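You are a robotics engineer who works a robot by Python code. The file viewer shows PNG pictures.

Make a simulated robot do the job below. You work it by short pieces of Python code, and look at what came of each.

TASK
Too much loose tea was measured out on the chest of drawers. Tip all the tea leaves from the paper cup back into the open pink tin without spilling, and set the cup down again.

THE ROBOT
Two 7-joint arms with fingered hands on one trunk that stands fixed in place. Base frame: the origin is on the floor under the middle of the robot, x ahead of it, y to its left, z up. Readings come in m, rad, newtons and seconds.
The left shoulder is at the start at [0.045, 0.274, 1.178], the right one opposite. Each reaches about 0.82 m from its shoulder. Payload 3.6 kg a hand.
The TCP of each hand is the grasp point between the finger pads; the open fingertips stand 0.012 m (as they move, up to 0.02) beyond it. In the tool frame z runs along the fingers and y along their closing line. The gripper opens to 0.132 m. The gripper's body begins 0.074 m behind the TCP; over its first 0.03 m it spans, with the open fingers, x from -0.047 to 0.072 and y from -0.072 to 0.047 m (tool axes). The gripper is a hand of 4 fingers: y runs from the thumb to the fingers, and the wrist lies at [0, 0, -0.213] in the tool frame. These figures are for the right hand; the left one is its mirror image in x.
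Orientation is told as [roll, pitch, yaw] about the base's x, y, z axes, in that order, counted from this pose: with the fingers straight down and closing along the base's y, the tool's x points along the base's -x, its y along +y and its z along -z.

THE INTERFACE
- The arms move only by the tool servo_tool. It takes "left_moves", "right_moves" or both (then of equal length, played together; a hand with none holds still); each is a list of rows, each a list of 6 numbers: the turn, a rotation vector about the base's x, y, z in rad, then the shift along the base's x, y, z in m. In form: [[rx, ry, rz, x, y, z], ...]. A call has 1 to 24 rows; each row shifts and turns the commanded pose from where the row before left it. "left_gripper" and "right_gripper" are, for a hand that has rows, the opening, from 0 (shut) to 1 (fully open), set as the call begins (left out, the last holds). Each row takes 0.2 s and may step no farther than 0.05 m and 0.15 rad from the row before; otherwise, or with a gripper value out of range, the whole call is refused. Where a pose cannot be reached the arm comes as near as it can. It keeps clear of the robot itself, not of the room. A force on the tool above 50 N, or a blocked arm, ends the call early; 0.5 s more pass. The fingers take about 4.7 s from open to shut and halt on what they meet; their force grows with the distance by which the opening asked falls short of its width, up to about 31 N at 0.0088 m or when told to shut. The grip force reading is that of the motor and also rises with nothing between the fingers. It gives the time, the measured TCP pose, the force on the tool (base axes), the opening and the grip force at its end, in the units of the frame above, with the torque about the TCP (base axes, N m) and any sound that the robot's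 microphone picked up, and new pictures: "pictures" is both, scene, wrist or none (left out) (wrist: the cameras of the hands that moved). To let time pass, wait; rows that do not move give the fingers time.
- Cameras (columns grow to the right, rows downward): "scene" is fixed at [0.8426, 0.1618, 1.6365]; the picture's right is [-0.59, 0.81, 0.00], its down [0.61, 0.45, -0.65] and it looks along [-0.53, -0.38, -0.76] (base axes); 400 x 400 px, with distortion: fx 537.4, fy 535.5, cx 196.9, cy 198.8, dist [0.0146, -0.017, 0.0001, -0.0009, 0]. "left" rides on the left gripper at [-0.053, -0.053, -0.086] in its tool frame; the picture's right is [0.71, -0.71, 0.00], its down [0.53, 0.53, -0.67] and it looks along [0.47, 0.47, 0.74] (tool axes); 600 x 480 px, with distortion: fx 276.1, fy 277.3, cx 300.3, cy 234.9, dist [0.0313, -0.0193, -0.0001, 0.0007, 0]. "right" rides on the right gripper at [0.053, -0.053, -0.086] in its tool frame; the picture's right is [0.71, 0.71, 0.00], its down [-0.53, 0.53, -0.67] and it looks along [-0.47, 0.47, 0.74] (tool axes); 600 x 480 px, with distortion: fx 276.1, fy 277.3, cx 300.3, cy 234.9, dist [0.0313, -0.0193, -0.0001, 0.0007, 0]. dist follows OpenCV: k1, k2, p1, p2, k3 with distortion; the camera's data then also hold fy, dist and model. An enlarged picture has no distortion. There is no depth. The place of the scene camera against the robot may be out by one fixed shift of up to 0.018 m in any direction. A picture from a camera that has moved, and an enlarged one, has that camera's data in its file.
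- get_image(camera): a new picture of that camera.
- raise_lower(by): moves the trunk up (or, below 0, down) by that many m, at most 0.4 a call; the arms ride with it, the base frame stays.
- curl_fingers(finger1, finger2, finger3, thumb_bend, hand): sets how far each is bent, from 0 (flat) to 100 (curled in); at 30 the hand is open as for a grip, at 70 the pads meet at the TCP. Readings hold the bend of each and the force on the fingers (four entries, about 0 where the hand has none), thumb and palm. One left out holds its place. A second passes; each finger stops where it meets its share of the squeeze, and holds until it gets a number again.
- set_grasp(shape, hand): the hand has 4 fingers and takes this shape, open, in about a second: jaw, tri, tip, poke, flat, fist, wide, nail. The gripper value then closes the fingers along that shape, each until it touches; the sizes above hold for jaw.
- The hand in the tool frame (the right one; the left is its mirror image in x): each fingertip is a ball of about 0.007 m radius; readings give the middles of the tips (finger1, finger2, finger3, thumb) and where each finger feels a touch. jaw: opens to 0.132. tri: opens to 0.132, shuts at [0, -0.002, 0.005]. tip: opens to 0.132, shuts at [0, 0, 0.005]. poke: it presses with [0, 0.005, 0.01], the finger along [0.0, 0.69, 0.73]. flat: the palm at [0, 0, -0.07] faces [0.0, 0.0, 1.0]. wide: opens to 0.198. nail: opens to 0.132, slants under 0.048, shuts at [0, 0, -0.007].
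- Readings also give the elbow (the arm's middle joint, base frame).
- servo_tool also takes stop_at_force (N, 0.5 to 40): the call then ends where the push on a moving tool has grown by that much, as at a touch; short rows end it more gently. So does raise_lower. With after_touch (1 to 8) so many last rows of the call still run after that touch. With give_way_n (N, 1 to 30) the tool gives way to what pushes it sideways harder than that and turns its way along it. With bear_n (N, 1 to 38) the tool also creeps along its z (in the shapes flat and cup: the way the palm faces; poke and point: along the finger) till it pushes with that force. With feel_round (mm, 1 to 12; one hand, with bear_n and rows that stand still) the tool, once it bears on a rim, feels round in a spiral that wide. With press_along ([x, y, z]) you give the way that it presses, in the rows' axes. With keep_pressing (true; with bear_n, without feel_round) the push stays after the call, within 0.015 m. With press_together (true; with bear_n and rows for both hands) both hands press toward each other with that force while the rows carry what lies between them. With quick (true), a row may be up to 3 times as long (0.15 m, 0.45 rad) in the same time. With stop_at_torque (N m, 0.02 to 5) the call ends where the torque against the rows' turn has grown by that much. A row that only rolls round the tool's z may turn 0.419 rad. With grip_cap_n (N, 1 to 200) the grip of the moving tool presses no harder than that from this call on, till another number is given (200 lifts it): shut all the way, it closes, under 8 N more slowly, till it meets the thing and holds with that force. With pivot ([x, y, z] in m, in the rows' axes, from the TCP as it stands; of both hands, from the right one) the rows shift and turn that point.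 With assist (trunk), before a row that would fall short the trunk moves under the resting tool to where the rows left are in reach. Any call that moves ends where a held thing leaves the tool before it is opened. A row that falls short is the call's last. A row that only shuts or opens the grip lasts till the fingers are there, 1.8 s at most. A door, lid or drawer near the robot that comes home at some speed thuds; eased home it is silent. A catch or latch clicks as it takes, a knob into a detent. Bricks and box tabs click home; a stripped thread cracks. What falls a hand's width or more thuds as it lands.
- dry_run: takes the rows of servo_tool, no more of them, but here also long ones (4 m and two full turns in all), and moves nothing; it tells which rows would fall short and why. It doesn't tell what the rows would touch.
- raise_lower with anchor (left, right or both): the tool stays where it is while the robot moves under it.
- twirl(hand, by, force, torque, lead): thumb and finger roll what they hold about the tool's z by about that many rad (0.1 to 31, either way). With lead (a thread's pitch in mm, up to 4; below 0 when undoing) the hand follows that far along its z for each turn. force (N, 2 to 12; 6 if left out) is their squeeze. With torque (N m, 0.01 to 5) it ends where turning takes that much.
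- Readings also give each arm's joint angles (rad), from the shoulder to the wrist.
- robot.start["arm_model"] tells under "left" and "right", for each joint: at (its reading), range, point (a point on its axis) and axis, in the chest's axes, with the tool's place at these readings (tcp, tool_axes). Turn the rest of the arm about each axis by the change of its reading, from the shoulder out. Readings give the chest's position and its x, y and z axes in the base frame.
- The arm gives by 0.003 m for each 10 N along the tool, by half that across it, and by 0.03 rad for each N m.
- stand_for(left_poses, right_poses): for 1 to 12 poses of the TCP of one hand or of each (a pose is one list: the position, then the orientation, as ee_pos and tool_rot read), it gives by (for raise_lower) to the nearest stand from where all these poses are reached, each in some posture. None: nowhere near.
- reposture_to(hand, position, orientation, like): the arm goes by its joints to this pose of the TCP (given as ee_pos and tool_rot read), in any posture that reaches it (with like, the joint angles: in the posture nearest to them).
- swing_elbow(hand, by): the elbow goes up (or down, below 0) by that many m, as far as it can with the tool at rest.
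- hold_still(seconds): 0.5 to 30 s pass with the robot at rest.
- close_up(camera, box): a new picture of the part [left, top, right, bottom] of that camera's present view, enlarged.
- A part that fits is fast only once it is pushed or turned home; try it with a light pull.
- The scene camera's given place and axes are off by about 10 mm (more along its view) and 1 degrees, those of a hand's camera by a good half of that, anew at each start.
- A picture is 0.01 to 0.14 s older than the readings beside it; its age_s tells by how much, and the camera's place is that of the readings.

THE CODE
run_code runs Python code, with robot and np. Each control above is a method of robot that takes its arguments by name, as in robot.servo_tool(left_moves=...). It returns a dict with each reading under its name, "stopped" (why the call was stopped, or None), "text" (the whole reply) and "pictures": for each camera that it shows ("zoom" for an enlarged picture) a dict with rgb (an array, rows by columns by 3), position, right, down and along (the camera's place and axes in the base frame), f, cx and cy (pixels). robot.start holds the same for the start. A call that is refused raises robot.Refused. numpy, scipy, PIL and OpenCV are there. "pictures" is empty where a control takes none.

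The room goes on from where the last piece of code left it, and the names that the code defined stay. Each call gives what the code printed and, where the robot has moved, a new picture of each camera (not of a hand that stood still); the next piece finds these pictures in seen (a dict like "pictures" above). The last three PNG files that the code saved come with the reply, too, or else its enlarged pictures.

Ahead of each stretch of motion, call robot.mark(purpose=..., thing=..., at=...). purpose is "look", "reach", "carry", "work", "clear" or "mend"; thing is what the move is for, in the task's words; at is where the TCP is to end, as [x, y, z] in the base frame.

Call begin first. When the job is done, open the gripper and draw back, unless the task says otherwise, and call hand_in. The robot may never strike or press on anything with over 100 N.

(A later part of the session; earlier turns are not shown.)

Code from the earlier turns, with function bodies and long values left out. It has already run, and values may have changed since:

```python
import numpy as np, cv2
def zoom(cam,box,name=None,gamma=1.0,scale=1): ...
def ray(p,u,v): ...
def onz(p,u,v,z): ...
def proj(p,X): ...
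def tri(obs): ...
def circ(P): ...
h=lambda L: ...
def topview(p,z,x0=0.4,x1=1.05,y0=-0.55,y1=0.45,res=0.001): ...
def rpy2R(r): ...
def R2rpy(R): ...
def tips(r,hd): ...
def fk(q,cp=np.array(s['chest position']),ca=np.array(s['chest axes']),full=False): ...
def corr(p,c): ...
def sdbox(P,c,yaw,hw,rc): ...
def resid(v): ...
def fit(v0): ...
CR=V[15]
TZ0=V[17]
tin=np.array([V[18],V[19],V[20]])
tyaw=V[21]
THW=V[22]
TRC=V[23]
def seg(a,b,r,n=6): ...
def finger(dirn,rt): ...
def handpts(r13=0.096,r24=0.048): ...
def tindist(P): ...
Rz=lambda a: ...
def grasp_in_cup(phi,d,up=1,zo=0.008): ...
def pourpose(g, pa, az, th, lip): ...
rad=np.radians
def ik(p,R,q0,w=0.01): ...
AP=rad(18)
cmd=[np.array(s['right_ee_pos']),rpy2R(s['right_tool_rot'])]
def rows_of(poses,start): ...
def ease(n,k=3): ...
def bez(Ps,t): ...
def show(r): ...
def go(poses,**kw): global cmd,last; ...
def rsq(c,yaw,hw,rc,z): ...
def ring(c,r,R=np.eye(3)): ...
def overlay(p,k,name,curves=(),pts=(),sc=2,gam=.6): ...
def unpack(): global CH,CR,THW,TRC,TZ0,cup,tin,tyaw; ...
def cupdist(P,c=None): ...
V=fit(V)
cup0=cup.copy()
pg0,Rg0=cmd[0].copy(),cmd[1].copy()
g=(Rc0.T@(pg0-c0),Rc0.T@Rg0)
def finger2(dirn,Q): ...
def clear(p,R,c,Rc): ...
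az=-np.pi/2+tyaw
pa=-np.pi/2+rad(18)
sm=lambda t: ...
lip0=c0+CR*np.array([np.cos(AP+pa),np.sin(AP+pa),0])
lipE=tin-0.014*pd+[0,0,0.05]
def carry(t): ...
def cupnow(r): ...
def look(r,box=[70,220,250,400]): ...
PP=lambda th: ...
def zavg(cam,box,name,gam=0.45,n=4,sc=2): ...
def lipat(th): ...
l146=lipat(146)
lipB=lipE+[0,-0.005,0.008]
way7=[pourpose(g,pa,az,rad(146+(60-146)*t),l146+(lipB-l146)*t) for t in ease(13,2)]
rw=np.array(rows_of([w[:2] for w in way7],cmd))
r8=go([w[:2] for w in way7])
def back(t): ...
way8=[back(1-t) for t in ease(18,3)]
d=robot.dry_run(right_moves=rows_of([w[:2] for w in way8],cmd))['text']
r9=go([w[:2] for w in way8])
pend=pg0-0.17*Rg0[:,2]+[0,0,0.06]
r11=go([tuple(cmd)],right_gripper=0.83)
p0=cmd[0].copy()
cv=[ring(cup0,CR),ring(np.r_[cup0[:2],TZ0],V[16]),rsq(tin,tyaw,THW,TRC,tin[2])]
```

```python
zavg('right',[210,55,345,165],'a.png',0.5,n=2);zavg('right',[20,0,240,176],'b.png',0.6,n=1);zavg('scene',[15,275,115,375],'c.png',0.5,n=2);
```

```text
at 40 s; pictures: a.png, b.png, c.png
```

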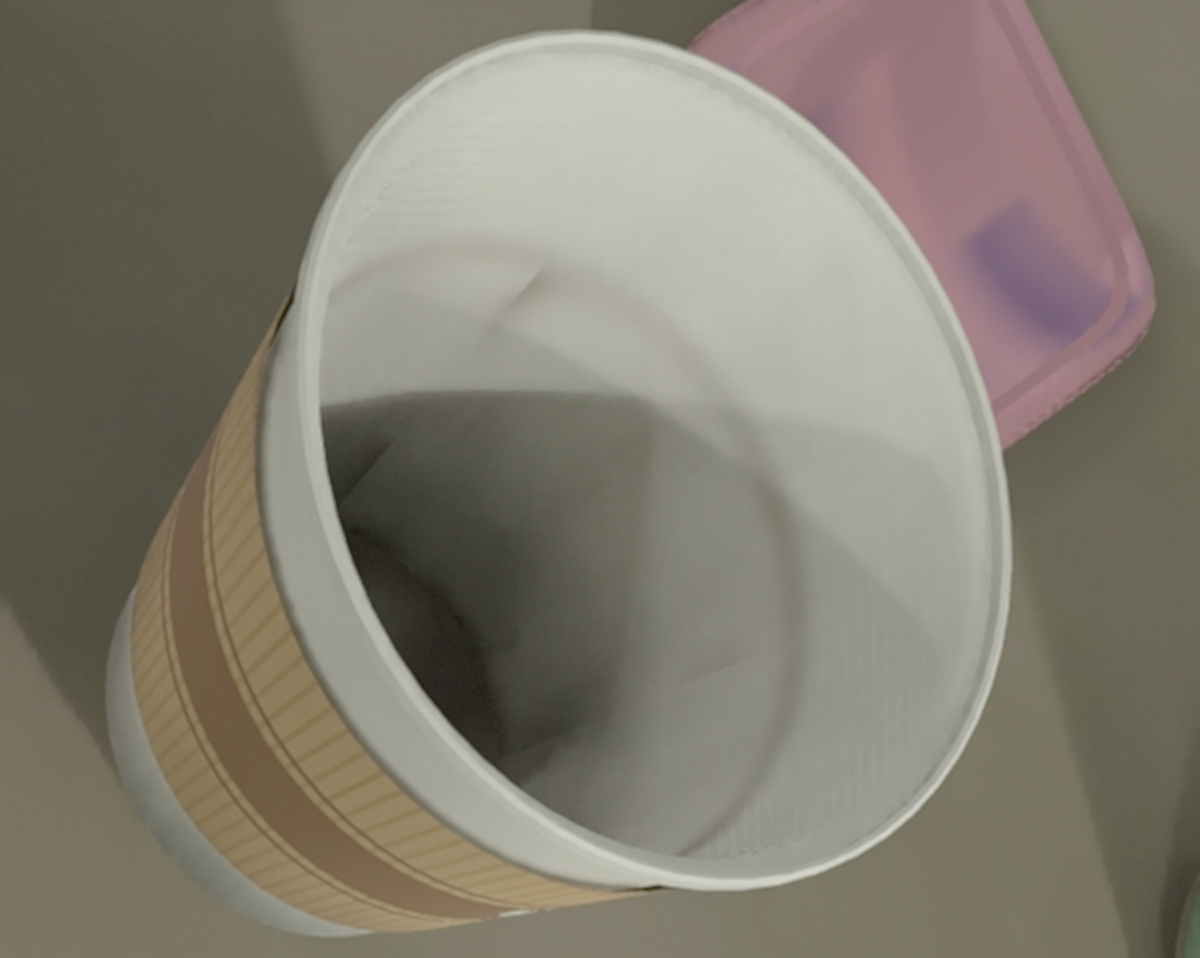

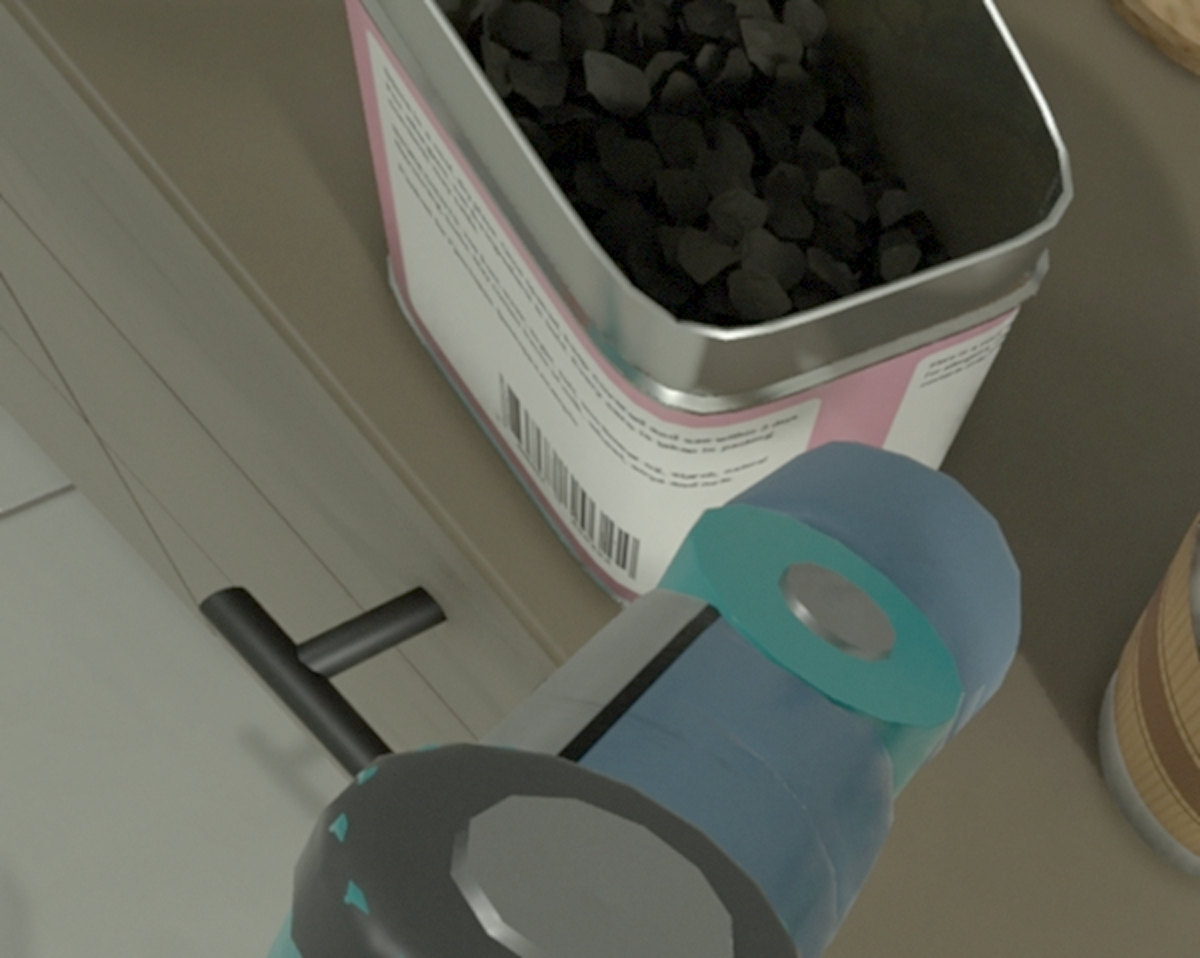

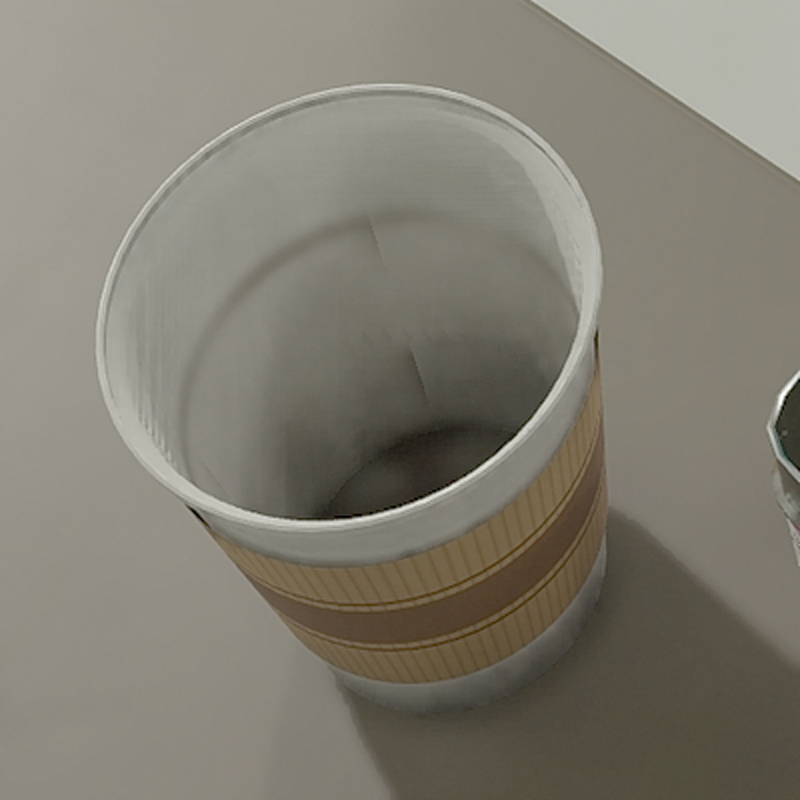

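Request:
hand_in()

```text
Handed in.
```

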